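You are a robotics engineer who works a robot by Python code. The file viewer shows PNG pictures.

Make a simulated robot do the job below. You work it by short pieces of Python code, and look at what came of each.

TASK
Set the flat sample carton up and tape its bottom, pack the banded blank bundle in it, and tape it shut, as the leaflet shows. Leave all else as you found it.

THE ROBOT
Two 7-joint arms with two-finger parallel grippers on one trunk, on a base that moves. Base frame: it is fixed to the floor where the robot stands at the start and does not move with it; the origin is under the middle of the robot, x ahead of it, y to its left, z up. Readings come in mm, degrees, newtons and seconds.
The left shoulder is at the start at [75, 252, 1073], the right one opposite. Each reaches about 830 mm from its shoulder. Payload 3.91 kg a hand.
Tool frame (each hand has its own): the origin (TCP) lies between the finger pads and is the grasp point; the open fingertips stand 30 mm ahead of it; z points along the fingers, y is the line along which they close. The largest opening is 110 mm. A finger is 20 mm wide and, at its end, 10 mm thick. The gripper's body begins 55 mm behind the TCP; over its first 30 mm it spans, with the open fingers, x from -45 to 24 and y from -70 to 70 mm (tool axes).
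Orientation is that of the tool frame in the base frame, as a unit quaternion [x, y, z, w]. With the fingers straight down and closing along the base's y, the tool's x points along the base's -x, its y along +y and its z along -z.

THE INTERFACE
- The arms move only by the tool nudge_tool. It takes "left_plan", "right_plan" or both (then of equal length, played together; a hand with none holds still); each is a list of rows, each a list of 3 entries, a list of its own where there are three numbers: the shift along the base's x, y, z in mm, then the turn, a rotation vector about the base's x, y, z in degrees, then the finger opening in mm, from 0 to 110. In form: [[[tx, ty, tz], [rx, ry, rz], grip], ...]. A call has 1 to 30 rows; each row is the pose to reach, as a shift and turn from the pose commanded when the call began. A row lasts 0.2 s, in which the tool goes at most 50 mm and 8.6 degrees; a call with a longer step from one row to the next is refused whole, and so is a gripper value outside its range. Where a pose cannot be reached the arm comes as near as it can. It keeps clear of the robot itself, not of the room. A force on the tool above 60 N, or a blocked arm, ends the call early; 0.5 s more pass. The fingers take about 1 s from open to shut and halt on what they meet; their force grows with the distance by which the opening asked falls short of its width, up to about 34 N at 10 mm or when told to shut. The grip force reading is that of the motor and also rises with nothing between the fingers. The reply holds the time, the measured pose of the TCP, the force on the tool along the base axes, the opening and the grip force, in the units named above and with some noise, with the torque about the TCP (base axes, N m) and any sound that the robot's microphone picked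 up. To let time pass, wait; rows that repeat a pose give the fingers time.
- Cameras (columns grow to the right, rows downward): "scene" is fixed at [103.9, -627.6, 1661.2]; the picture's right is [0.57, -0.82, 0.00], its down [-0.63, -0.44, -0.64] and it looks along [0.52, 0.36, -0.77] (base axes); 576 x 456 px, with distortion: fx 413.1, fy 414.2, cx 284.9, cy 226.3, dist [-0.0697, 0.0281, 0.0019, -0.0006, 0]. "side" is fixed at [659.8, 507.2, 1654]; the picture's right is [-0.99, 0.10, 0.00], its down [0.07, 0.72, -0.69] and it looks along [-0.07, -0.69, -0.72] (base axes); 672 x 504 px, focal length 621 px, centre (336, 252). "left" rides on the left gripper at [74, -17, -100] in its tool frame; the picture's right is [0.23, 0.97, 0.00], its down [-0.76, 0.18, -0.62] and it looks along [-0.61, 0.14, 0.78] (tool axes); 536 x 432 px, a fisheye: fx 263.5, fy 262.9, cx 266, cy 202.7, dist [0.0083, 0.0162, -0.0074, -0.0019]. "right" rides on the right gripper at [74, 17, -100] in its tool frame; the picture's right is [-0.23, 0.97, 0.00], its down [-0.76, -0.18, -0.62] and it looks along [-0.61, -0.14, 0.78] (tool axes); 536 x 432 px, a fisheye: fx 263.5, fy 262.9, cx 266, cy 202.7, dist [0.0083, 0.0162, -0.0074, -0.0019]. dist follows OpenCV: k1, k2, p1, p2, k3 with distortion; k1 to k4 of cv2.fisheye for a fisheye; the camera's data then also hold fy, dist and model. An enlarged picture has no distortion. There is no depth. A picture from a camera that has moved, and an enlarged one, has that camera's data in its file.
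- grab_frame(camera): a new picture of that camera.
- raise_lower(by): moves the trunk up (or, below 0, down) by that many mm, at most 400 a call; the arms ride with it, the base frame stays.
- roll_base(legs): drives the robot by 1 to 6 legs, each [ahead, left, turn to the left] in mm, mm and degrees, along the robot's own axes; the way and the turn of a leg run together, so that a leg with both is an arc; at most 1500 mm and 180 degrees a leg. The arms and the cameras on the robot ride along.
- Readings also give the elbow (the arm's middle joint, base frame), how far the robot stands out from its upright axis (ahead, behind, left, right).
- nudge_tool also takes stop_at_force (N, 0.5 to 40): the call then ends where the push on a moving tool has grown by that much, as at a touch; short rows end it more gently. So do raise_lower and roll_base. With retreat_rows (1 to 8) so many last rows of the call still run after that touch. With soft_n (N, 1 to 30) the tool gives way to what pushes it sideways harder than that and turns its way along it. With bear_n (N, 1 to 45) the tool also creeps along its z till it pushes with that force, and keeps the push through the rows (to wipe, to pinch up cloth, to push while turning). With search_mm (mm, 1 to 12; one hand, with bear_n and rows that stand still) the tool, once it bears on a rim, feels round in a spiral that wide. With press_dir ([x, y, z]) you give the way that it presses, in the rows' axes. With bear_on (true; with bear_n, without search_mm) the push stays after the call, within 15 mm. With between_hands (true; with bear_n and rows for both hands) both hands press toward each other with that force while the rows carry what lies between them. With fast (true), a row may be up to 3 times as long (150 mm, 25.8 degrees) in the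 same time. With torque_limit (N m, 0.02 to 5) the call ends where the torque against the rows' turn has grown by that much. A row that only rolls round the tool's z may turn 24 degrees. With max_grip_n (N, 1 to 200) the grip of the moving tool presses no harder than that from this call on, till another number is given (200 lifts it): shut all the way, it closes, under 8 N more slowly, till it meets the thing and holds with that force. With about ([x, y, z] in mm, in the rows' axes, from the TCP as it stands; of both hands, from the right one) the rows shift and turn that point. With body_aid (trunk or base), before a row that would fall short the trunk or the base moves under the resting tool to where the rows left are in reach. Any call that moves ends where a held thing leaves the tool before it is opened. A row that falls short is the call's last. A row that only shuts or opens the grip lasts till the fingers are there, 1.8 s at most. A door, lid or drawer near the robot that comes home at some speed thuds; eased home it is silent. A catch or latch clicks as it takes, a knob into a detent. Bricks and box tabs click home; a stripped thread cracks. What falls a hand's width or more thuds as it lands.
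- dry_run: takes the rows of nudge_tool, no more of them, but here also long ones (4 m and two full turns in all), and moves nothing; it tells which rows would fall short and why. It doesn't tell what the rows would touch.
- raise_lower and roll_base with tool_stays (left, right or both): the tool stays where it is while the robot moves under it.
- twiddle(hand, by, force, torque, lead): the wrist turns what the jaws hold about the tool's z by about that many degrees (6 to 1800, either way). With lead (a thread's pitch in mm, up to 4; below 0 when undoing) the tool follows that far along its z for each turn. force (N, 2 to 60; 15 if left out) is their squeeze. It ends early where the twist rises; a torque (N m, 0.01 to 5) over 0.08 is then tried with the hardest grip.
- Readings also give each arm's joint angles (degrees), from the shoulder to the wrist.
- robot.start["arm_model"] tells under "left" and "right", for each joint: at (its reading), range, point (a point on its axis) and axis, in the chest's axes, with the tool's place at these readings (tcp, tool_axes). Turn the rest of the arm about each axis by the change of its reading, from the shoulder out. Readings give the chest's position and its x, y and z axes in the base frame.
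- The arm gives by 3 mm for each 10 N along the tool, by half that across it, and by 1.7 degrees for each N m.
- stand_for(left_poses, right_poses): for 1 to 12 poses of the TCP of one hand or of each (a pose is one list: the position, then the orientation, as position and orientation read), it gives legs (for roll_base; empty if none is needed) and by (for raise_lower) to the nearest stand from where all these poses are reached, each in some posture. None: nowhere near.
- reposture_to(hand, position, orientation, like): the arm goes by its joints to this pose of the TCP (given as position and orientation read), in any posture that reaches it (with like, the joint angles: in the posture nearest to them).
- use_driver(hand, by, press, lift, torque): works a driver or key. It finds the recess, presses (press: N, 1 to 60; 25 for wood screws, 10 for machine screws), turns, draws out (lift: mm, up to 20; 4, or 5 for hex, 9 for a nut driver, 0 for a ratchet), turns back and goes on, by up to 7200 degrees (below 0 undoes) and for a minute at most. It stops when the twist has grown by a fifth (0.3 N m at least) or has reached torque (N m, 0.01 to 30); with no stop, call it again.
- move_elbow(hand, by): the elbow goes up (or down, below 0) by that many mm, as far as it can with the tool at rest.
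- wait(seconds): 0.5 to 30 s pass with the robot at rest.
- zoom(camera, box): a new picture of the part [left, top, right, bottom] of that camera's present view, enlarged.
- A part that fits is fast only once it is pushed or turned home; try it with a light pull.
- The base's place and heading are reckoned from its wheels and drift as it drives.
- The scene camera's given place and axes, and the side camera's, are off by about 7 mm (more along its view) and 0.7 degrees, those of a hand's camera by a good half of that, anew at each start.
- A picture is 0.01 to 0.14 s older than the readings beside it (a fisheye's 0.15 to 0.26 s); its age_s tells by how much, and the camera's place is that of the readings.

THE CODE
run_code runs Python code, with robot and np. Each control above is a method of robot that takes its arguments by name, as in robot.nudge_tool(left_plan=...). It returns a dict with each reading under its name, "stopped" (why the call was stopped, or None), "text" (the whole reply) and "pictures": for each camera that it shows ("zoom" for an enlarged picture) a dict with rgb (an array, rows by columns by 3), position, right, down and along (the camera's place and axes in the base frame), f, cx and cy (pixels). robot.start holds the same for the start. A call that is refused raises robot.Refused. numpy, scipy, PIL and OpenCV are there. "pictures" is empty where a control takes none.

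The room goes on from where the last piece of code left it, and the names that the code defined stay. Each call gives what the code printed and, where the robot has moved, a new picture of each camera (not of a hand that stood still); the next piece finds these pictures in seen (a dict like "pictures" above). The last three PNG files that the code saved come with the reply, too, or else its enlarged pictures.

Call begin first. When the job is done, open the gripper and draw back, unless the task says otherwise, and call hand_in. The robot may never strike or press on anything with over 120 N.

Request:
begin()

```text
The code runs in /workdir/runs/start0.
clock: 0.0
left_position: [539.8, 379.5, 991.6]
left_orientation: [0.0, 1.0, 0.0, 0.0]
left_wrist_force: [-0.2, 0.1, 0.6]
left_torque: [0.0, 0.01, 0.0]
left_width: 110.1
left_grip_force: 0.0
left_joint angles: [130.5, 57.8, -83.9, 90.3, -85.1, 103.6, -146.6]
left_elbow: [274.0, 518.4, 1105.5]
right_position: [311.8, -433.9, 1017.1]
right_orientation: [0.0, 1.0, -0.001, 0.0]
right_wrist_force: [0.2, 0.0, -0.3]
right_torque: [0.03, 0.01, 0.01]
right_width: 110.0
right_grip_force: 0.2
right_joint angles: [-14.0, 85.2, 76.0, 129.5, 107.7, -115.2, 39.2]
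right_elbow: [82.1, -586.0, 1067.6]
trunk travel left (down, up): [-336.0, 178.0]
robot x, y, heading: [1.5, 1.8, -0.1]
stands out: [591.0, 309.0, 587.0, 654.0]
chest position: [59.1, -0.4, 1083.0]
chest axes: [[0.8519, 0.0, -0.5238], [0.0, 1.0, 0.0], [0.5238, 0.0, 0.8519]]
at 0 s; pictures: scene, right, left, side
```

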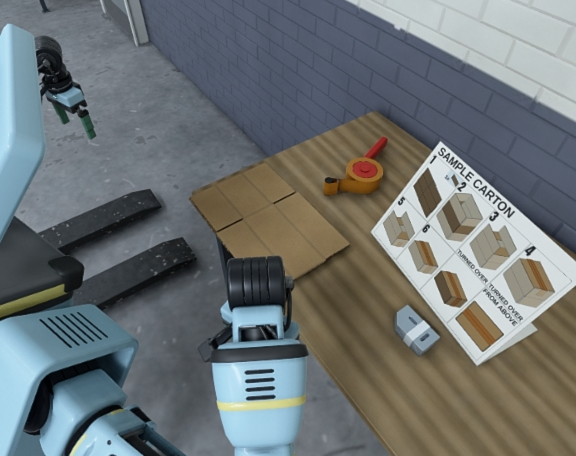

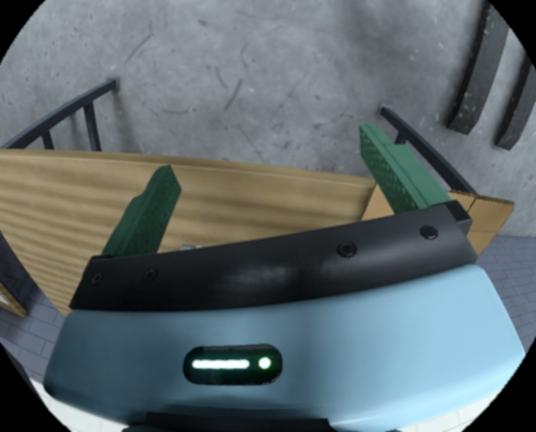

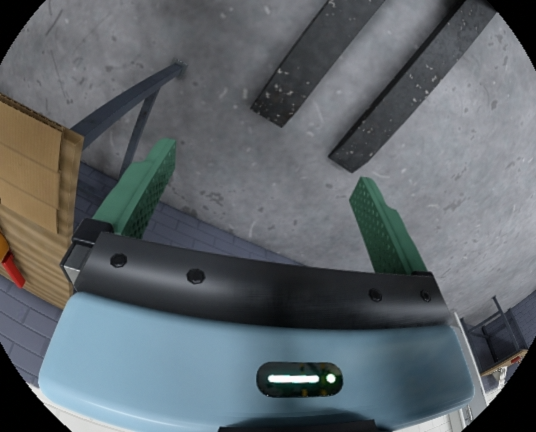

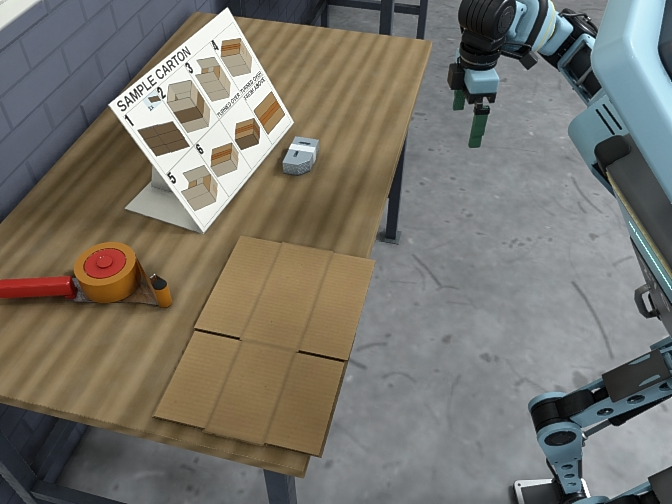

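```python
from PIL import Image
import cv2
def sv(p,name):
    Image.fromarray(np.asarray(p['rgb']).astype(np.uint8)).save(name)
r=robot.zoom(camera='scene',box=[360,130,576,370]); sv(r['pictures']['zoom'],'a.png')
print(r['pictures']['zoom']['rgb'].shape, {k:v for k,v in r['pictures']['zoom'].items() if k!='rgb'})
r=robot.zoom(camera='side',box=[100,0,310,240]); sv(r['pictures']['zoom'],'b.png')
r=robot.zoom(camera='side',box=[0,200,200,350]); sv(r['pictures']['zoom'],'c.png')
print(robot.start.keys())
print(robot.start['arm_model'])
for k,p in robot.start['pictures'].items(): print(k,{kk:v for kk,v in p.items() if kk!='rgb'})
```

```text
(454, 576, 3) {'position': array([ 103.9, -627.6, 1661.2]), 'right': array([ 0.5713, -0.8207,  0.    ]), 'down': array([-0.6323, -0.4402, -0.6375]), 'along': array([ 0.5232,  0.3642, -0.7704]), 'f': 758.1, 'cx': 14.0, 'cy': 183.2, 'age_s': 0.129}
dict_keys(['stopped', 'text', 'clock', 'left_position', 'left_orientation', 'left_wrist_force', 'left_torque', 'left_width', 'left_grip_force', 'left_joint angles', 'left_elbow', 'right_position', 'right_orientation', 'right_wrist_force', 'right_torque', 'right_width', 'right_grip_force', 'right_joint angles', 'right_elbow', 'trunk travel left (down, up)', 'robot x, y, heading', 'stands out', 'chest position', 'chest axes', 'pictures', 'arm_model'])
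{'left': {'at': [130.45, 57.84, -83.9, 90.33, -85.06, 103.55, -146.61], 'range': [[-66.0, 170.0], [-23.0, 147.0], [-147.0, 147.0], [2.0, 144.0], [-164.0, 164.0], [-115.0, 115.0], [-172.0, 172.0]], 'point': [[20.0, 182.0, 0.0], [20.0, 252.0, 0.0], [60.4, 336.5, 34.5], [171.9, 517.9, 133.7], [240.1, 490.7, 205.7], [359.1, 379.1, 336.2], [387.9, 379.1, 289.4]], 'axis': [[0.0, -1.0, 0.0], [-0.6488, 0.0, 0.7609], [-0.405, -0.8466, -0.3453], [0.7136, -0.0566, -0.6982], [-0.5692, 0.5341, -0.6251], [0.4683, 0.8355, 0.2874], [-0.5236, 0.0003, 0.852]], 'slides': [False, False, False, False, False, False, False], 'tcp': [458.5, 379.0, 174.4], 'tool_axes': [[-0.852, -0.0011, -0.5236], [-0.0007, 1.0, -0.0009], [0.5236, -0.0003, -0.852]]}, 'right': {'at': [-14.04, 85.22, 75.98, 129.51, 107.65, -115.17, 39.19], 'range': [[-66.0, 170.0], [-23.0, 147.0], [-147.0, 147.0], [2.0, 144.0], [-164.0, 164.0], [-115.0, 115.0], [-172.0, 172.0]], 'point': [[20.0, -182.0, 0.0], [20.0, -252.0, 0.0], [18.0, -351.5, -8.1], [27.4, -586.1, -0.5], [72.7, -554.5, 86.1], [151.1, -435.1, 238.6], [179.9, -435.1, 191.7]], 'axis': [[0.0, -1.0, 0.0], [-0.9701, 0.0, 0.2427], [-0.0202, -0.9965, -0.0808], [-0.8826, -0.0202, 0.4696], [0.3752, 0.5717, 0.7297], [0.5375, -0.7755, 0.3312], [0.524, -0.0006, -0.8517]], 'slides': [False, False, False, False, False, False, False], 'tcp': [250.7, -435.2, 76.7], 'tool_axes': [[-0.8517, 0.0006, -0.524], [0.0008, 1.0, -0.0002], [0.524, -0.0006, -0.8517]]}}
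scene {'position': array([ 103.9, -627.6, 1661.2]), 'right': array([ 0.5713, -0.8207,  0.    ]), 'down': array([-0.6323, -0.4402, -0.6375]), 'along': array([ 0.5232,  0.3642, -0.7704]), 'f': 413.1, 'cx': 284.9, 'cy': 226.3, 'fy': 414.2, 'dist': array([-0.0697,  0.0281,  0.0019, -0.0006,  0.    ]), 'model': 'radial', 'age_s': 0.129}
right {'position': array([ 237.7, -418.9, 1117.3]), 'right': array([ 2.287e-01,  9.735e-01, -6.000e-04]), 'down': array([ 0.7619, -0.1786,  0.6227]), 'along': array([ 0.6061, -0.1429, -0.7824]), 'f': 263.5, 'cx': 266.0, 'cy': 202.7, 'fy': 262.9, 'dist': array([ 0.0083,  0.0162, -0.0074, -0.0019]), 'model': 'fisheye', 'age_s': 0.188}
left {'position': array([ 466.2,  362.8, 1091. ]), 'right': array([-0.2286,  0.9735, -0.0011]), 'down': array([0.7617, 0.1795, 0.6226]), 'along': array([ 0.6063,  0.1415, -0.7825]), 'f': 263.5, 'cx': 266.0, 'cy': 202.7, 'fy': 262.9, 'dist': array([ 0.0083,  0.0162, -0.0074, -0.0019]), 'model': 'fisheye', 'age_s': 0.179}
side {'position': array([ 659.8,  507.2, 1654. ]), 'right': array([-0.9947,  0.1027,  0.    ]), 'down': array([ 0.0738,  0.7155, -0.6947]), 'along': array([-0.0713, -0.691 , -0.7193]), 'f': 621.2, 'cx': 336.0, 'cy': 252.0, 'age_s': 0.116}
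at 0 s; pictures: a.png, b.png, c.png
```

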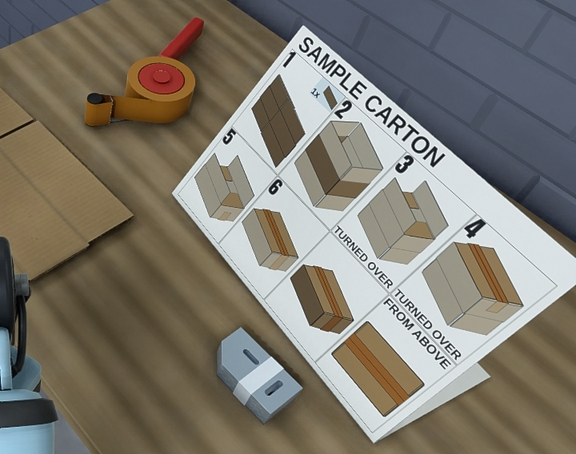

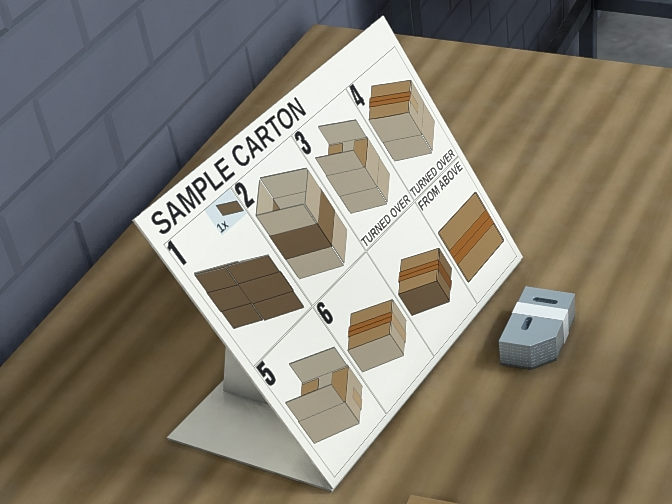

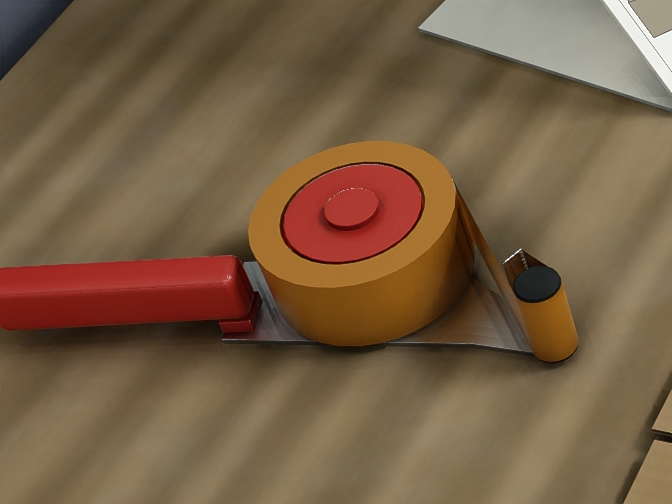

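```python
def ray(p,u,v):
    f=p['f']; fy=p.get('fy',f)
    K=np.array([[f,0,p['cx']],[0,fy,p['cy']],[0,0,1.]])
    pt=np.array([[[u,v]]],float)
    m=p.get('model')
    if m=='fisheye': q=cv2.fisheye.undistortPoints(pt,K,np.array(p['dist'],float))[0,0]
    elif m=='radial': q=cv2.undistortPoints(pt,K,np.array(p['dist'],float))[0,0]
    else: q=[(u-p['cx'])/f,(v-p['cy'])/fy]
    d=q[0]*np.array(p['right'])+q[1]*np.array(p['down'])+np.array(p['along'])
    return np.array(p['position'],float),d/np.linalg.norm(d)
def proj(p,X):
    X=np.atleast_2d(np.array(X,float))-p['position']
    c=np.stack([X@p['right'],X@p['down'],X@p['along']],1)
    f=p['f']; fy=p.get('fy',f)
    K=np.array([[f,0,p['cx']],[0,fy,p['cy']],[0,0,1.]])
    m=p.get('model')
    if m=='fisheye':
        r=np.hypot(c[:,0],c[:,1]); th=np.arctan2(r,c[:,2]); k=p['dist']
        td=th*(1+k[0]*th**2+k[1]*th**4+k[2]*th**6+k[3]*th**8)
        s=td/np.maximum(r,1e-9)
        return np.stack([f*c[:,0]*s+p['cx'],fy*c[:,1]*s+p['cy']],1)
    d=np.array(p['dist'],float) if m=='radial' else np.zeros(5)
    return cv2.projectPoints(c,np.zeros(3),np.zeros(3),K,d)[0][:,0]
def onz(p,u,v,z):
    o,d=ray(p,u,v); return o+d*(z-o[2])/d[2]
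def tri(*obs):
    A=np.zeros((3,3));b=np.zeros(3);L=[]
    for p,u,v in obs:
        o,d=ray(p,u,v);M=np.eye(3)-np.outer(d,d);A+=M;b+=M@o;L.append((o,M))
    X=np.linalg.solve(A,b)
    return X.round(1),[round(float(np.linalg.norm(M@(X-o))),1) for o,M in L]
def Z(cam,box,name=None):
    p=robot.zoom(camera=cam,box=[int(b) for b in box])['pictures']['zoom']
    if name: sv(p,name)
    return p
np.set_printoptions(suppress=True,precision=2,linewidth=150)
S=robot.start['pictures']
z1=Z('scene',[400,145,500,245],'a.png')
z2=Z('scene',[470,215,570,320],'b.png')
z3=Z('scene',[380,195,500,325],'c.png')
print(tri((S['scene'],349,244),(S['side'],241,237)))
print(tri((S['scene'],191,196),(S['side'],323,455)))
print(tri((S['scene'],372,233),(S['side'],203,232)))
print(tri((S['scene'],477,364),(S['side'],294,123)))
print(tri((S['scene'],442,142),(S['side'],109,104)))
```

```text
(array([ 754.3, -388.4,  781.2]), [4.4, 4.4])
(array([636.8,  82.8, 781.3]), [1.5, 1.5])
(array([ 831.8, -419.8,  771.9]), [4.9, 4.9])
(array([ 628.4, -785.5,  774.1]), [2.3, 2.3])
(array([ 963.8, -492.1, 1036.1]), [2.5, 2.5])
at 0 s; pictures: a.png, b.png, c.png
```

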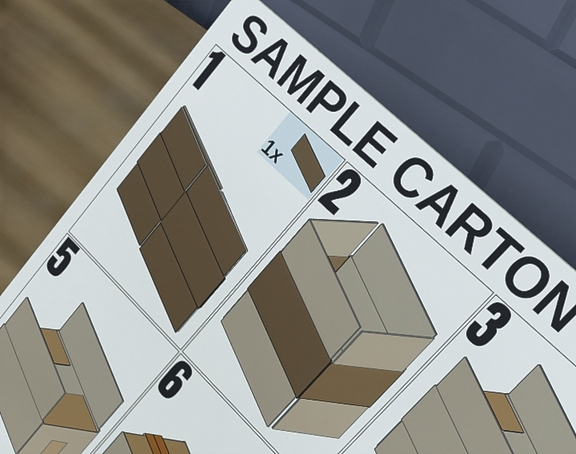

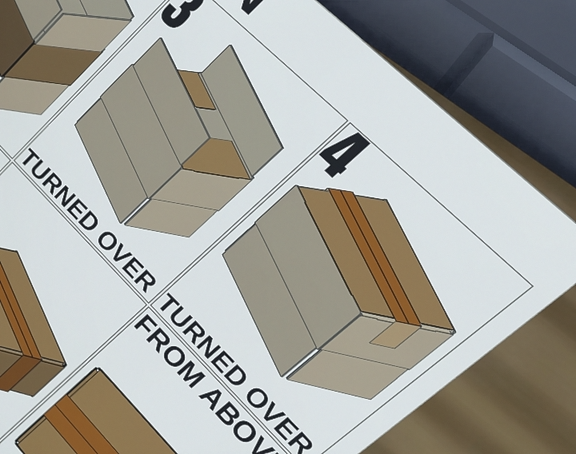

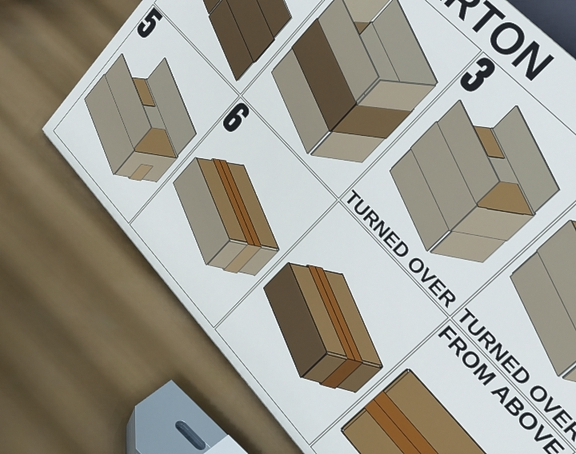

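```python
def mosaic(cam,O,U,V,W,H,tiles):
    # O origin, U,V mm per px vectors
    uu,vv=np.meshgrid(np.arange(W),np.arange(H))
    X=O+uu.reshape(-1,1)*U+vv.reshape(-1,1)*V
    out=np.zeros((H,W,3),np.uint8)
    for p in tiles:
        c=X-p['position']; zc=c@p['along']
        if p.get('model'): q=proj(p,X)
        else: q=np.stack([p['f']*(c@p['right'])/zc+p['cx'],p['f']*(c@p['down'])/zc+p['cy']],1)
        q=q.reshape(H,W,2).astype(np.float32)
        h,w=p['rgb'].shape[:2]
        im=cv2.remap(np.asarray(p['rgb']).astype(np.uint8),q[...,0],q[...,1],cv2.INTER_CUBIC)
        m=(q[...,0]>1)&(q[...,0]<w-2)&(q[...,1]>1)&(q[...,1]<h-2)
        out[m]=im[m]
    return out
tiles=[Z('scene',[x,y,x+96,y+76]) for x in (365,425,480) for y in (135,195,255,300)]
BL=np.array([831.8,-419.8,771.9]);BR=np.array([628.4,-785.5,774.1]);TL=np.array([963.8,-492.1,1036.1])
U=(BR-BL);V=(BL-TL); print(np.linalg.norm(U),np.linalg.norm(V))
im=mosaic('scene',TL-0.02*U-0.02*V,U/1400,V/1000,1450,1040,tiles)
Image.fromarray(im).save('a.png')
```

```text
418.464920871511 304.0607340647588
at 0 s; pictures: a.png
```

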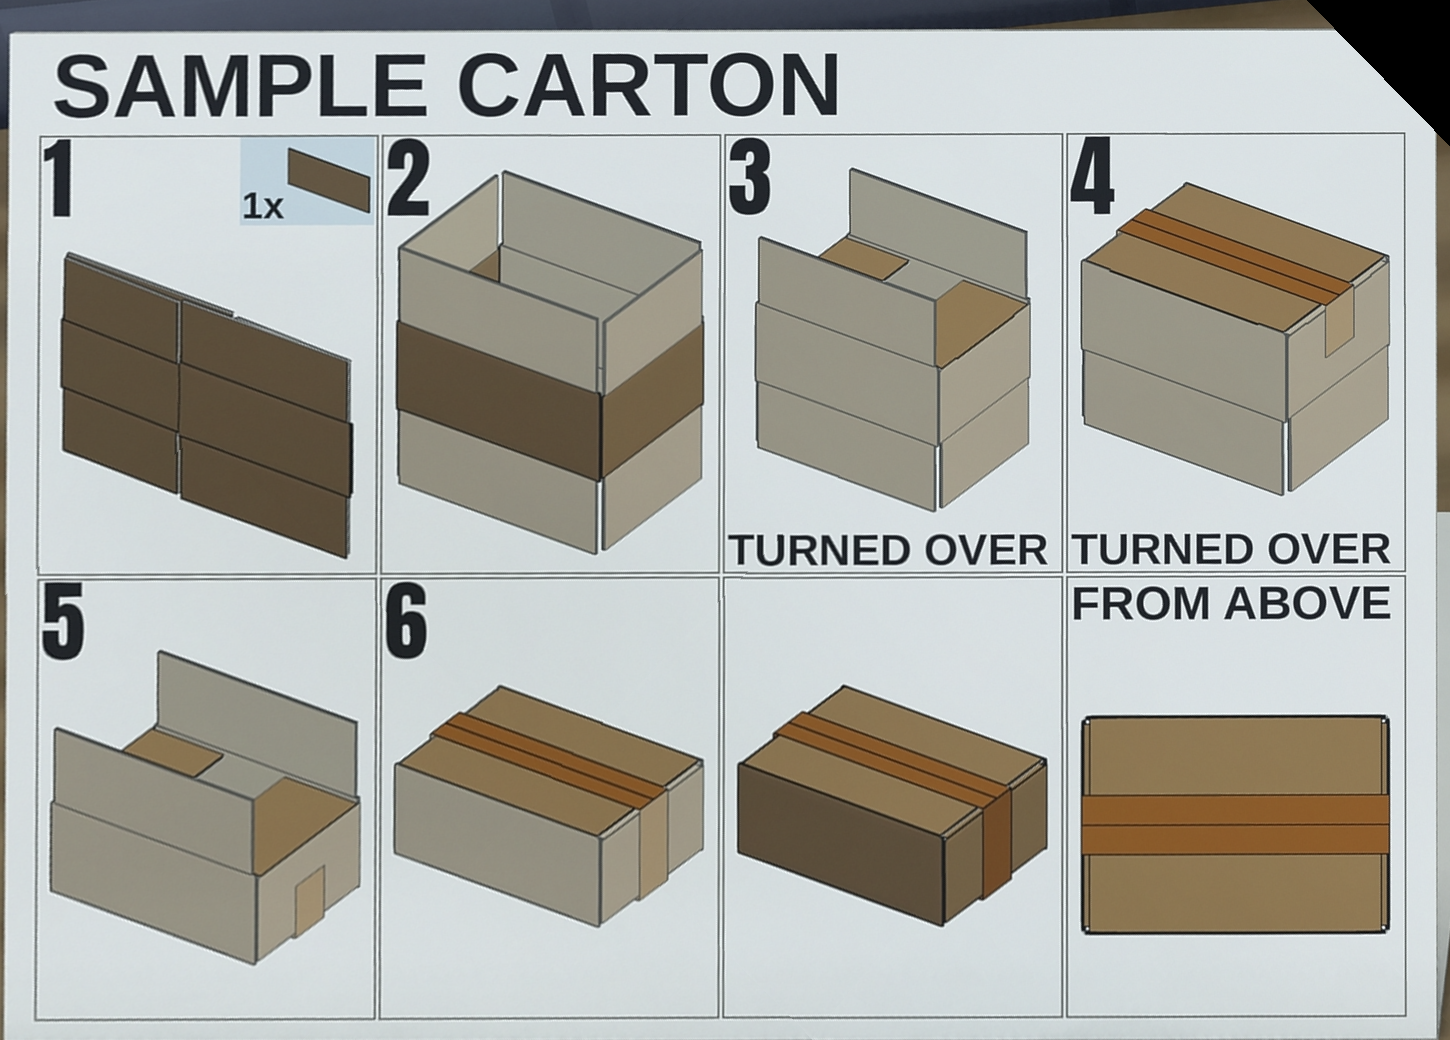

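```python
tilesS=[Z('side',[x,y,x+168,y+126]) for x in (0,140,280) for y in (110,200,290,378)]
# top view: image right = -y, image up = +x
def topview(tiles,z,x0,x1,y0,y1,s=1.0,grid=50):
    O=np.array([x1,y1,z],float);U=np.array([0,-s,0.]);V=np.array([-s,0,0.])
    W=int((y1-y0)/s);H=int((x1-x0)/s)
    im=mosaic(None,O,U,V,W,H,tiles)
    if grid:
        for x in range(int(np.ceil(x0/grid))*grid,int(x1)+1,grid):
            v=int((x1-x)/s); cv2.line(im,(0,v),(12,v),(255,255,0),1); cv2.putText(im,str(x),(14,v+4),0,0.4,(255,255,0),1)
            for y in range(int(np.ceil(y0/grid))*grid,int(y1)+1,grid):
                cv2.drawMarker(im,(int((y1-y)/s),v),(0,255,255),cv2.MARKER_CROSS,5,1)
        for y in range(int(np.ceil(y0/grid))*grid,int(y1)+1,grid):
            u=int((y1-y)/s); cv2.putText(im,str(y),(u-12,12),0,0.4,(255,255,0),1)
    return im
Image.fromarray(topview(tilesS,780,450,1300,-800,200,0.8)).save('a.png')
tilesC=[Z('scene',[x,y,x+144,y+114]) for x in (170,290,410) for y in (95,190,285,342)]
Image.fromarray(topview(tilesC,780,450,1300,-800,200,0.8)).save('b.png')
```

```text
at 0 s; pictures: a.png, b.png
```

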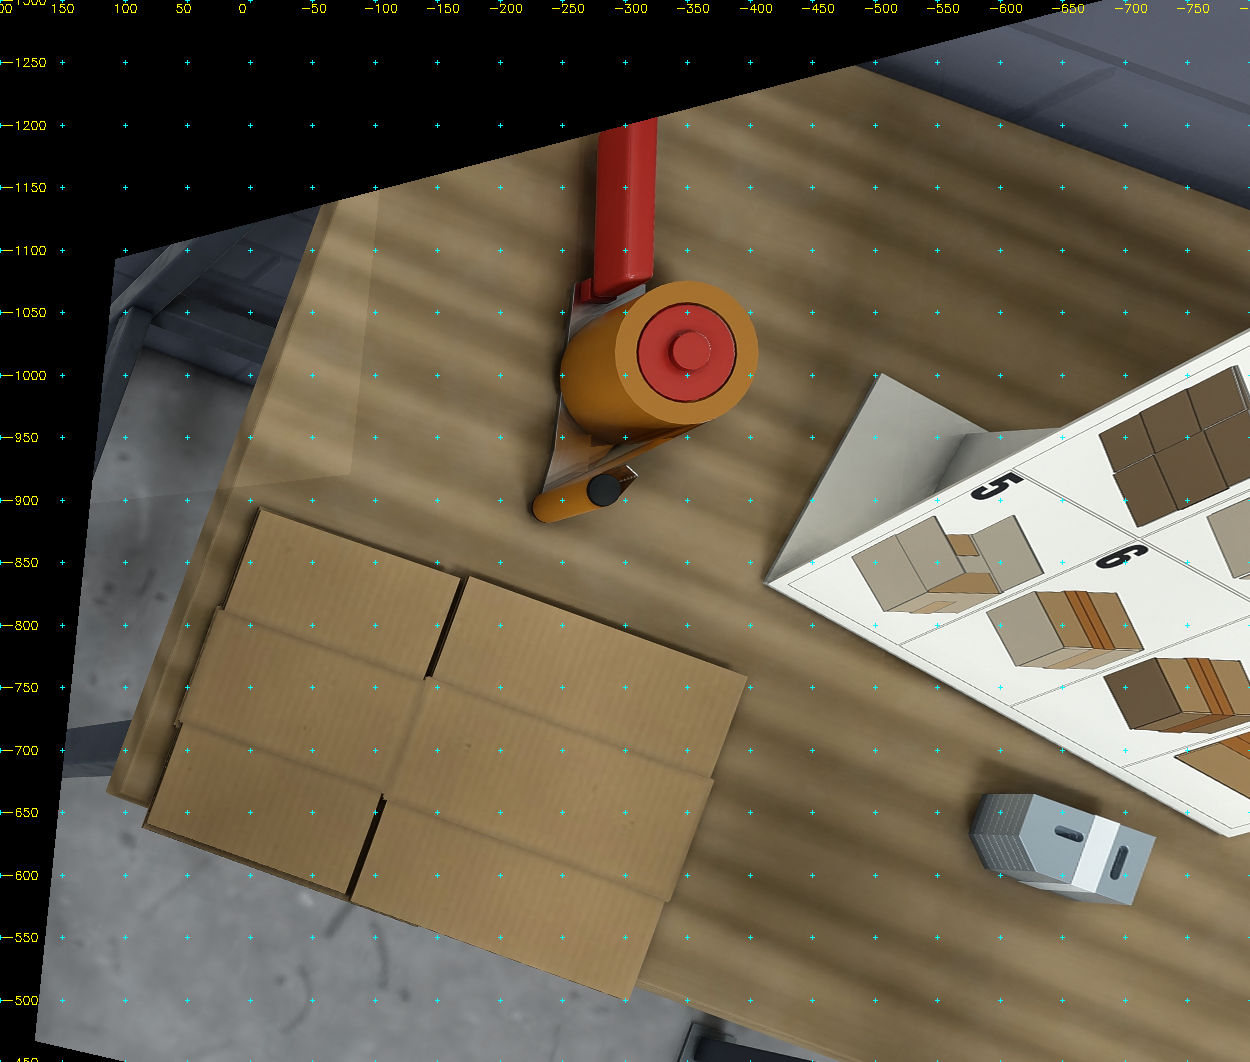

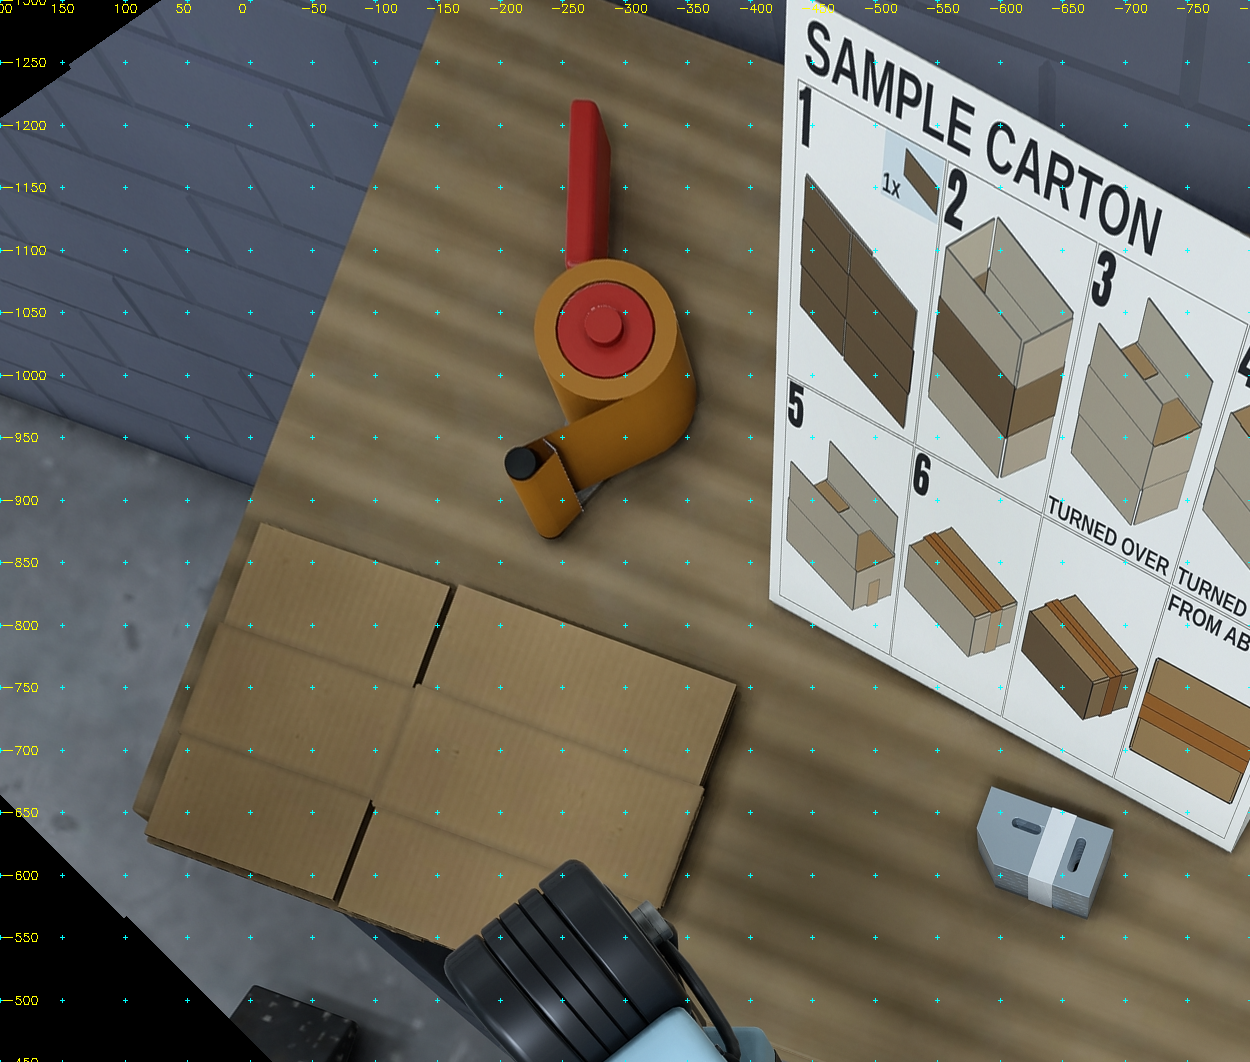

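```python
g1=Z('scene',[310,130,400,205],'a.png')
g2=Z('side',[90,235,202,319],'b.png')
g3=Z('side',[140,350,360,490],'c.png')
```

```text
at 0 s; pictures: a.png, b.png, c.png
```

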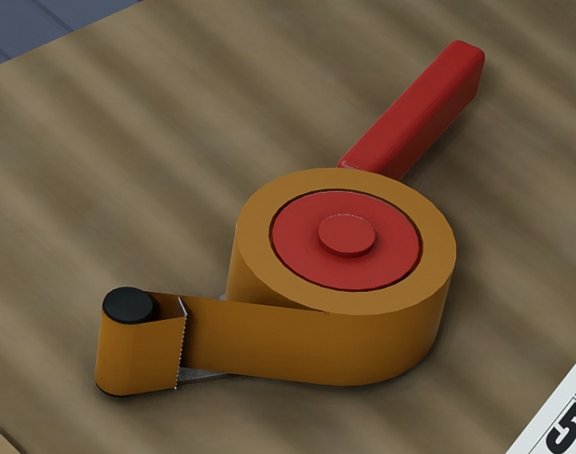

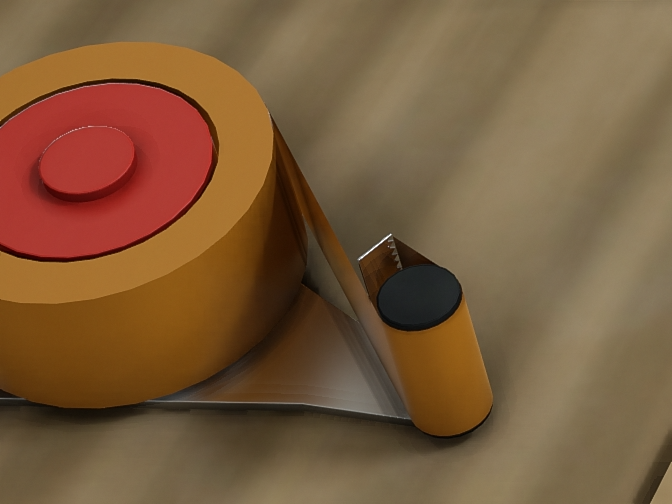

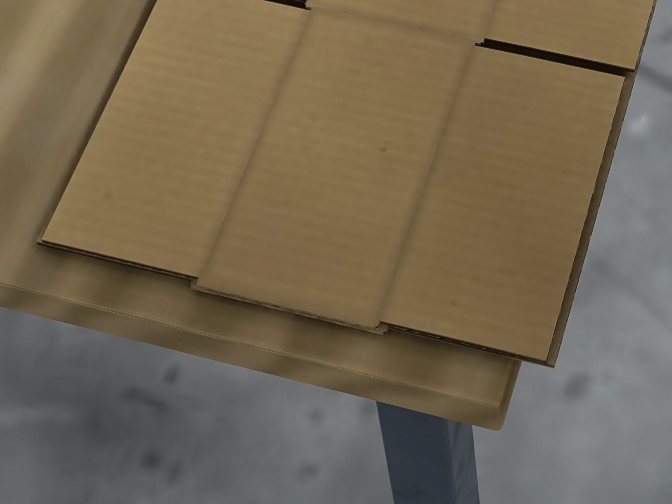

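```python
for uv in [(197,262),(185,240),(80,300),(160,205),(150,190),(50,240)]: print(uv,onz(S['scene'],*uv,50))
for uv in [(350,170),(330,157),(490,10),(282,125),(250,105),(330,0)]: print(uv,onz(S['left'],*uv,50))
for uv in [(515,485),(585,480)]: print(uv,onz(S['side'],*uv,250))
print('roller top',tri((g1,128,304),(g2,419,297)))
print('hub top',tri((g1,347,233),(g2,87,160)))
print('blade tip top',tri((g1,186,316),(g2,391,235)))
print('blade root top',tri((g1,179,296),(g2,359,259)))
TH=np.radians(-19.1)
EA=np.array([np.cos(TH),np.sin(TH),0]);EB=np.array([-np.sin(TH),np.cos(TH),0]);EZ=np.array([0,0,1.])
RT=np.stack([EA,EB,EZ],1)
def T2B(v): return RT@np.array(v,float)
def B2T(v): return RT.T@np.array(v,float)
Z('side',[480,340,672,504],'a.png')
Z('scene',[0,170,220,340],'b.png')
```

```text
(197, 262) [780.6  350.94  50.  ]
(185, 240) [844.14 489.58  50.  ]
(80, 300) [324.43 643.57  50.  ]
(160, 205) [939.24 763.77  50.  ]
(150, 190) [986.78 891.59  50.  ]
(50, 240) [ 452.18 1052.66   50.  ]
(350, 170) [987.13 894.44  50.  ]
(330, 157) [946.69 773.6   50.  ]
(490, 10) [  -7.94 1260.63   50.  ]
(282, 125) [851.68 521.    50.  ]
(250, 105) [795.34 372.54  50.  ]
(330, 0) [306.93 561.7   50.  ]
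(515, 485) [186.61 -55.96 250.  ]
(585, 480) [ 21.51 -50.81 250.  ]
roller top (array([ 891.7, -238. ,  825.7]), [3.7, 3.7])
hub top (array([ 996.1, -301.9,  827.5]), [4.1, 4.1])
blade tip top (array([ 902.4, -264.6,  824.3]), [4.1, 4.1])
blade root top (array([ 910.9, -255.3,  825.3]), [3.6, 3.6])
at 0 s; pictures: a.png, b.png
```

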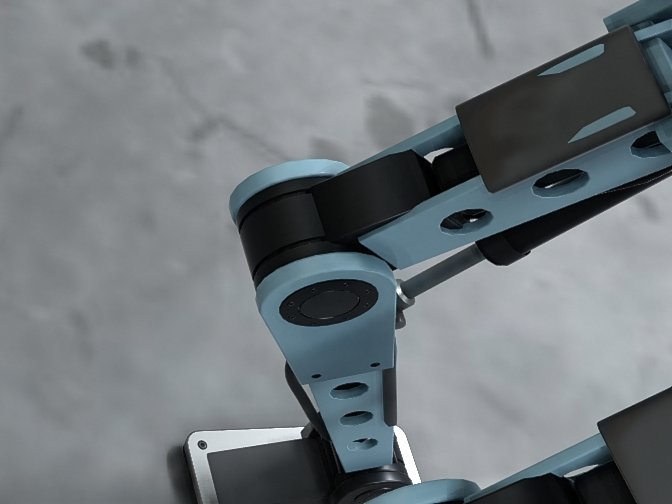

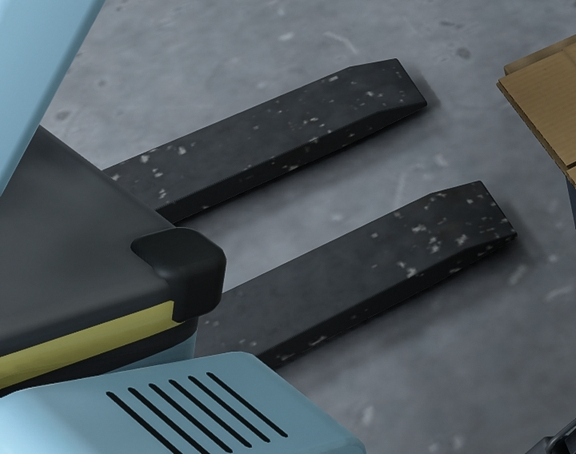

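```python
from scipy.spatial.transform import Rotation as Rot, Slerp
last=dict(robot.start)
def upd(r):
    global last
    last=r; return r
def pose(h):
    return RT.T@np.array(last[h+'_position']), RT.T@Rot.from_quat(last[h+'_orientation']).as_matrix()
def ori(z,y):
    z=np.array(z,float);z/=np.linalg.norm(z);y=np.array(y,float);y-=z*(y@z);y/=np.linalg.norm(y)
    return np.stack([np.cross(y,z),y,z],1)
def rv(v): return Rot.from_rotvec(np.radians(np.array(v,float))).as_matrix()
def st(hs='lr'):
    for h in ('left','right'):
        if h[0] not in hs: continue
        p,R=pose(h)
        print(h[0],'p',p.round(1),'z',R[:,2].round(2),'y',R[:,1].round(2),'w',last[h+'_width'],'gf',last[h+'_grip_force'],'F',B2T(last[h+'_wrist_force']).round(1),'T',B2T(last[h+'_torque']).round(2),'q',np.round(last[h+'_joint angles']).astype(int).tolist(),'el',B2T(last[h+'_elbow']).round())
    if last.get('stopped'): print('STOPPED',last['stopped'])
    ex=[l for l in last['text'].split('\n') if not l.startswith(('clock','left_','right_','trunk travel','robot x','stands out','chest ','at '))]
    if ex: print(ex)
r=upd(robot.roll_base(legs=[[0,0,-19.1],[190,60,0]]))
print(r['text']); st()
```

```text
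clock: 3.0
left_position: [836.6, 164.2, 991.6]
left_orientation: [0.172, 0.985, 0.001, -0.002]
left_wrist_force: [0.3, -0.9, -0.2]
left_torque: [-0.04, 0.02, -0.05]
left_width: 110.1
left_grip_force: 0.0
left_joint angles: [130.5, 57.8, -83.9, 90.3, -85.1, 103.5, -146.6]
left_elbow: [632.8, 383.7, 1105.9]
right_position: [345.0, -523.5, 1017.3]
right_orientation: [0.173, 0.985, 0.0, 0.0]
right_wrist_force: [0.1, 0.3, -0.4]
right_torque: [0.0, -0.04, -0.01]
right_width: 110.0
right_grip_force: 0.0
right_joint angles: [-14.0, 85.2, 76.0, 129.5, 107.6, -115.2, 39.2]
right_elbow: [77.3, -588.1, 1068.2]
trunk travel left (down, up): [-336.0, 178.0]
robot x, y, heading: [200.9, -7.0, -19.7]
stands out: [592.0, 309.0, 587.0, 654.0]
chest position: [254.3, -28.2, 1083.7]
chest axes: [[0.8007, -0.2897, -0.5244], [0.3401, 0.9404, -0.0002], [0.4932, -0.1782, 0.8515]]
l p [736.8 428.9 991.6] z [-0.  0. -1.] y [0.01 1.   0.  ] w 110.1 gf 0.0 F [ 0.6 -0.8 -0.2] T [-0.04  0.01 -0.05] q [130, 58, -84, 90, -85, 104, -147] el [ 472.  570. 1106.]
r p [ 497.3 -381.8 1017.3] z [ 0.  0. -1.] y [0.01 1.   0.  ] w 110.0 gf 0.0 F [-0.   0.3 -0.4] T [ 0.01 -0.04 -0.01] q [-14, 85, 76, 130, 108, -115, 39] el [ 265. -530. 1068.]
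at 3 s; pictures: scene, right, left, side
```

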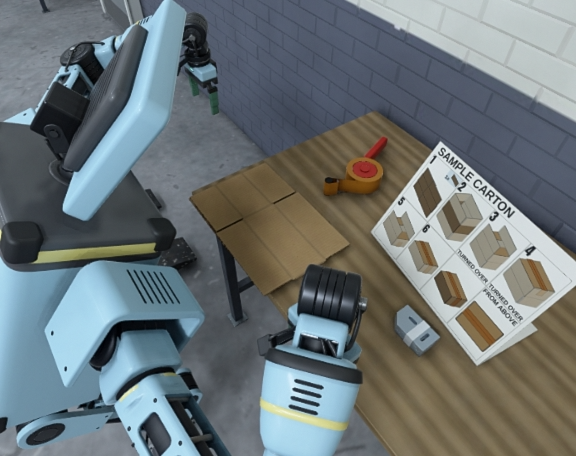

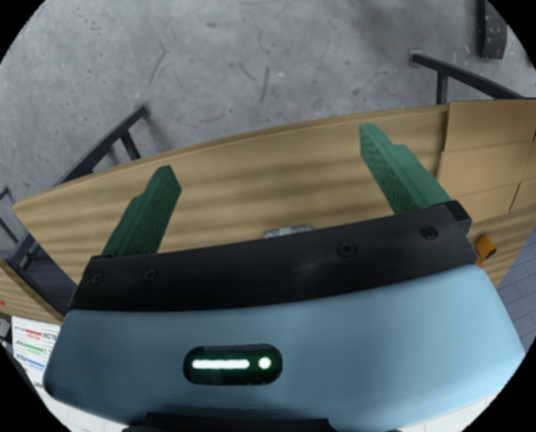

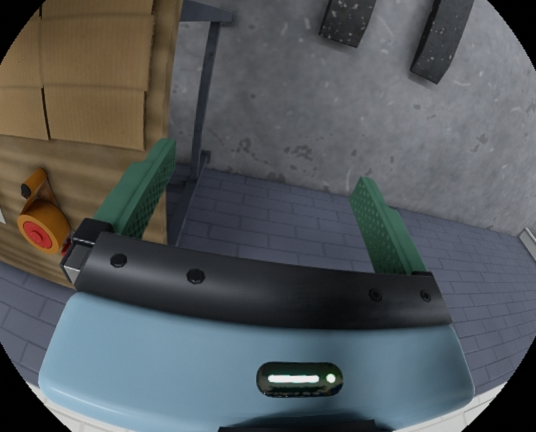

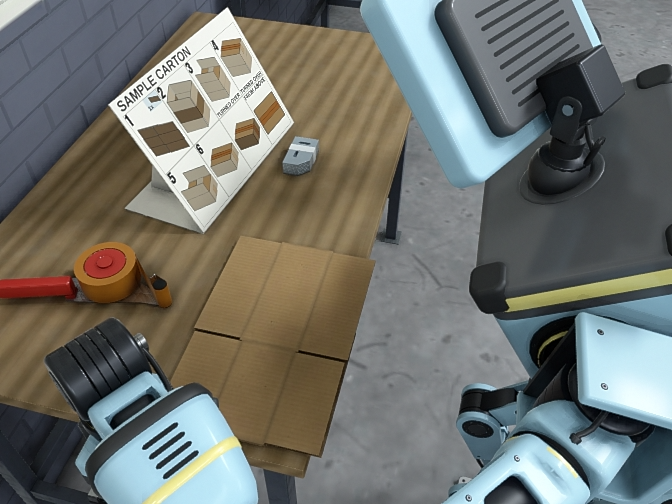

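```python
from scipy.optimize import least_squares
AM=robot.start['arm_model']
def chest():
    return B2T(last['chest position']), RT.T@np.array(last['chest axes']).T
def fk(h,q,ch=None,full=False):
    m=AM[h]; cp,cR=ch or chest()
    R=np.eye(3);t=np.zeros(3);pts=[]
    for i in range(7):
        ax=np.array(m['axis'][i]);ax=ax/np.linalg.norm(ax);p=np.array(m['point'][i])
        pts.append(cp+cR@(R@p+t))
        a=np.radians(q[i]-m['at'][i]);K=np.array([[0,-ax[2],ax[1]],[ax[2],0,-ax[0]],[-ax[1],ax[0],0]])
        Ri=np.eye(3)+np.sin(a)*K+(1-np.cos(a))*K@K
        t=t+R@(p-Ri@p);R=R@Ri
    P=cp+cR@(R@np.array(m['tcp'])+t); RR=cR@R@np.array(m['tool_axes']).T
    return (P,RR,pts) if full else (P,RR)
for h in ('left','right'):
    P,R,pts=fk(h,last[h+'_joint angles'],full=True); print(P,pose(h)[0]); print(R-pose(h)[1]); print(np.array(pts))
def ik(h,P,R,q0,ch=None,reg=0.02):
    rg=np.array(AM[h]['range']);ch=ch or chest(); q0=np.clip(np.array(q0,float),rg[:,0]+1,rg[:,1]-1)
    def f(q):
        p,r=fk(h,q,ch)
        return np.r_[p-P,200*Rot.from_matrix(r@R.T).as_rotvec(),reg*(q-q0)]
    s=least_squares(f,q0,bounds=(rg[:,0],rg[:,1]),max_nfev=60)
    return s.x,np.linalg.norm(s.fun[:6])
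def iks(h,P,R,n=14,ch=None,show=True):
    rg=np.array(AM[h]['range']);out=[];rng=np.random.default_rng(0)
    for i in range(n):
        q0=last[h+'_joint angles'] if i==0 else rg.mean(1)+(rng.random(7)-.5)*(rg[:,1]-rg[:,0])*0.8
        q,e=ik(h,np.array(P,float),R,q0,ch)
        if e<2:
            mg=np.minimum(q-rg[:,0],rg[:,1]-q).min(); out.append((mg,q,fk(h,q,ch,True)[2][3]))
    out.sort(key=lambda t:-t[0])
    if show:
        for mg,q,el in out[:5]: print('  margin %.0f'%mg,q.round().astype(int).tolist(),'elbow',el.round())
        if not out: print('  none')
    return out
cmd={h:[*pose(h),last[h+'_width']] for h in ('left','right')}
def sync(hs=('left','right')):
    for h in hs: cmd[h][0],cmd[h][1]=pose(h)
def rows_for(h,wps):
    p0,R0,g=cmd[h]
    return [[T2B(p-p0).tolist(),np.degrees(RT@Rot.from_matrix(R@R0.T).as_rotvec()).tolist(),float(g)] for p,R,g in wps]
def interp(a,b,n):
    rr=Rot.from_matrix(b[1]@a[1].T).as_rotvec()
    return [(a[0]+(b[0]-a[0])*k/n,Rot.from_rotvec(rr*k/n).as_matrix()@a[1],b[2]) for k in range(1,n+1)]
def play(L=None,R=None,**kw):
    W={h:w for h,w in (('left',L),('right',R)) if w}
    N=len(next(iter(W.values())))
    i=0
    while i<N:
        j=min(N,i+30)
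        # keep total turn in a call under 170 deg
        for h,w in W.items():
            for k in range(i,j):
                if np.degrees(Rot.from_matrix(w[k][1]@cmd[h][1].T).magnitude())>160: j=k;break
        r=upd(robot.nudge_tool(**{h+'_plan':rows_for(h,w[i:j]) for h,w in W.items()},**kw))
        for h,w in W.items(): cmd[h]=[np.array(w[j-1][0],float),w[j-1][1],w[j-1][2]]
        bad=False
        for h in W:
            p,Rm=pose(h); e=np.linalg.norm(p-cmd[h][0]); ea=np.degrees(Rot.from_matrix(Rm@cmd[h][1].T).magnitude())
            if r['stopped'] or 'bear_n' in kw or 'soft_n' in kw: sync([h])
            elif e>8 or ea>4: print('OFF',h,round(e,1),round(ea,1)); sync([h]); bad=True
        if r['stopped'] or bad: return False
        i=j
    return True
def tgt(h,p=None,R=None,g=None,d=None):
    c=cmd[h]
    P=np.array(c[0] if p is None else p,float)+(0 if d is None else np.array(d,float))
    return (P,c[1] if R is None else R,c[2] if g is None else g)
def go(l=None,r=None,step=30,ast=6,hold=0,**kw):
    T={h:tgt(h,**t) for h,t in (('left',l),('right',r)) if t is not None}
    n=1
    for h,t in T.items():
        n=max(n,int(np.ceil(np.linalg.norm(t[0]-cmd[h][0])/step)),int(np.ceil(np.degrees(Rot.from_matrix(t[1]@cmd[h][1].T).magnitude())/ast)))
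    W={h:interp(cmd[h],t,n)+[t]*hold for h,t in T.items()}
    return play(W.get('left'),W.get('right'),**kw)
def repo(h,p,R,like=None):
    kw=dict(hand=h,position=T2B(p).tolist(),orientation=Rot.from_matrix(RT@R).as_quat().tolist())
    if like is not None: kw['like']=[float(x) for x in like]
    upd(robot.reposture_to(**kw)); sync()
def dry(h,p,R,g=None):
    print(robot.dry_run(**{h+'_plan':rows_for(h,[tgt(h,p,R,g)])})['text'])
def TP(p):
    q=dict(p)
    for k in ('position','right','down','along'): q[k]=B2T(p[k])
    return q
print(chest())
for z,y in (([0,0,-1],[0,1,0]),([1,0,0],[0,1,0]),([1,0,0],[0,0,1]),([1,0,0],[0,0,-1]),([0,1,0],[0,0,1]),([0,1,0],[0,0,-1]),([0,1,0],[-1,0,0]),([0,1,0],[1,0,0])):
    print(z,y,'x',ori(z,y)[:,0]); iks('right',[640,-100,800],ori(z,y),n=8)
```

```text
[736.96 428.74 992.12] [736.82 428.91 991.6 ]
[[-0.    0.    0.01]
 [ 0.    0.   -0.  ]
 [-0.01 -0.   -0.  ]]
[[ 269.04  238.31 1073.18]
 [ 270.    308.31 1073.16]
 [ 323.69  392.05 1081.39]
 [ 473.22  571.32 1107.5 ]
 [ 568.64  542.8  1133.13]
 [ 736.8   428.87 1182.02]
 [ 736.89  428.86 1127.06]]
[ 497.3  -382.34 1017.85] [ 497.31 -381.79 1017.3 ]
[[ 0.  0.  0.]
 [ 0. -0. -0.]
 [-0. -0. -0.]]
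[[ 264.07 -125.66 1073.25]
 [ 263.11 -195.65 1073.26]
 [ 255.78 -295.06 1067.41]
 [ 264.5  -529.81 1068.95]
 [ 348.87 -499.4  1119.03]
 [ 497.18 -382.09 1207.94]
 [ 497.17 -382.13 1152.9 ]]
(array([ 249.53,   56.56, 1083.7 ]), array([[ 0.85,  0.01,  0.52],
       [-0.01,  1.  , -0.01],
       [-0.52, -0.  ,  0.85]]))
[0, 0, -1] [0, 1, 0] x [-1.  0.  0.]
  margin 17 [95, 38, -73, 114, -109, 98, -109] elbow [ 515. -380.  955.]
  margin 5 [-57, 142, 73, 114, 84, -75, 76] elbow [ 541. -381. 1072.]
  margin 0 [154, 17, -147, 114, 109, -39, 71] elbow [ 549. -280. 1224.]
  margin 0 [-44, 147, 57, 114, -89, 63, -103] elbow [ 549. -360. 1130.]
[1, 0, 0] [0, 1, 0] x [ 0.  0. -1.]
  margin 18 [10, 4, -22, 126, -61, -24, 54] elbow [ 164. -206.  754.]
  margin 13 [91, 38, -118, 126, 134, 102, -71] elbow [ 494. -382.  918.]
  margin 0 [3, -23, -6, 126, -148, 12, 125] elbow [144. -61. 792.]
[1, 0, 0] [0, 0, 1] x [0. 1. 0.]
  margin 18 [74, 42, -99, 126, 127, 91, 9] elbow [ 436. -400.  873.]
  margin 15 [6, -8, -15, 126, -42, -13, 118] elbow [ 146. -141.  765.]
  margin 0 [3, -23, -6, 126, -150, 11, -142] elbow [144. -63. 791.]
  margin 0 [3, -23, -6, 126, -150, 11, -143] elbow [144. -63. 791.]
  margin 0 [71, 42, -96, 126, -54, -89, -172] elbow [ 428. -401.  867.]
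[1, 0, 0] [0, 0, -1] x [ 0. -1.  0.]
  margin 16 [6, -7, -15, 126, -45, -14, -59] elbow [ 147. -146.  764.]
  margin 13 [5, -10, -13, 126, -35, -12, -71] elbow [ 144. -129.  768.]
  margin 8 [4, -15, -11, 126, -13, -10, -95] elbow [ 142. -105.  775.]
  margin 1 [107, 27, -138, 126, 147, 114, -146] elbow [ 552. -333.  975.]
  margin 0 [3, -23, -6, 126, -148, 12, 35] elbow [144. -61. 792.]
[0, 1, 0] [0, 0, 1] x [-1.  0.  0.]
  margin 5 [39, 16, -1, 96, -74, 89, -167] elbow [ 334. -289.  760.]
  margin 3 [39, 20, -5, 96, -70, 85, -169] elbow [ 334. -309.  767.]
  margin 0 [44, -8, 24, 96, -96, 115, -165] elbow [ 362. -163.  756.]
  margin 0 [123, 43, -147, 96, 43, 63, 112] elbow [ 517. -412. 1055.]
  margin 0 [41, 28, -13, 96, -62, 77, -172] elbow [ 337. -347.  784.]
[0, 1, 0] [0, 0, -1] x [ 1. -0.  0.]
  margin 48 [62, 52, -56, 96, -25, 55, -16] elbow [ 387. -444.  887.]
  margin 42 [42, 32, -17, 96, -58, 73, 6] elbow [ 340. -365.  795.]
  margin 39 [98, 55, -108, 96, 12, 52, -45] elbow [ 452. -455.  981.]
  margin 39 [41, 28, -13, 96, -62, 76, 8] elbow [ 337. -349.  786.]
  margin 38 [41, 27, -12, 96, -63, 77, 8] elbow [ 336. -344.  783.]
[0, 1, 0] [-1, 0, 0] x [ 0.  0. -1.]
  margin 19 [40, 9, 6, 96, 100, -96, -76] elbow [ 337. -253.  752.]
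  margin 10 [118, 48, -137, 96, 35, 58, 28] elbow [ 498. -431. 1035.]
  margin 0 [102, 54, -113, 96, -164, -53, -138] elbow [ 460. -453.  990.]
  margin 0 [102, 54, -113, 96, -164, -53, -138] elbow [ 460. -453.  990.]
  margin 0 [102, 54, -113, 96, -164, -53, -138] elbow [ 460. -453.  990.]
[0, 1, 0] [1, 0, 0] x [0. 0. 1.]
  margin 48 [80, 56, -83, 96, -6, 52, -121] elbow [ 420. -458.  938.]
  margin 48 [50, 44, -37, 96, -41, 61, -95] elbow [ 362. -417.  844.]
  margin 35 [40, 25, -10, 96, -65, 80, -81] elbow [ 335. -333.  777.]
  margin 31 [40, 21, -6, 96, -69, 84, -79] elbow [ 334. -314.  769.]
at 3 s; pictures: none, as the robot has not moved
```

```python
Rr=ori([0.94,0.34,0],[0,0,-1])
o=iks('right',[520,-120,900],Rr,n=12)
q,e=ik('right',np.array([520,-120,900.]),Rr,[30,30,-30,125,-50,10,-30]);print(q,e)
q2,e=ik('right',np.array([510,-60,775.]),Rr,q);print(q2,e)
```

```text
none
[ -6.11  33.4  -20.3  144.   -90.85 -16.86   9.86] 48.6901112221706
[ -6.19  24.21 -31.64 132.4  -96.97 -18.45   4.59] 0.0029629742894773155
at 3 s; pictures: none, as the robot has not moved
```

```python
Rr=ori([0.7,0.7,0],[0,0,-1])
q,e=ik('right',np.array([540,-200,870.]),Rr,[30,40,-30,125,-50,10,-10]);print(q,e,np.array(fk('right',q,full=True)[2]))
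if e<2:
    repo('right',[540,-200,870],Rr,like=q); st('r')
```

```text
[-14.79  45.94  15.74 138.39 -45.41  21.46  -2.42] 0.012357849280058054 [[ 264.07 -125.66 1073.25]
 [ 263.11 -195.65 1073.26]
 [ 211.84 -266.7  1025.38]
 [ 116.29 -438.54  896.82]
 [ 214.11 -417.94  873.2 ]
 [ 405.62 -334.42  870.03]
 [ 444.54 -295.51  869.97]]
r p [ 540.2 -199.   870.5] z [0.71 0.71 0.  ] y [ 0. -0. -1.] w 110.0 gf 0.0 F [ 0.9  0.  -0.2] T [ 0.04 -0.02  0.01] q [-15, 46, 16, 138, -46, 21, -2] el [ 115. -440.  897.]
at 8 s; pictures: scene, right, side
```

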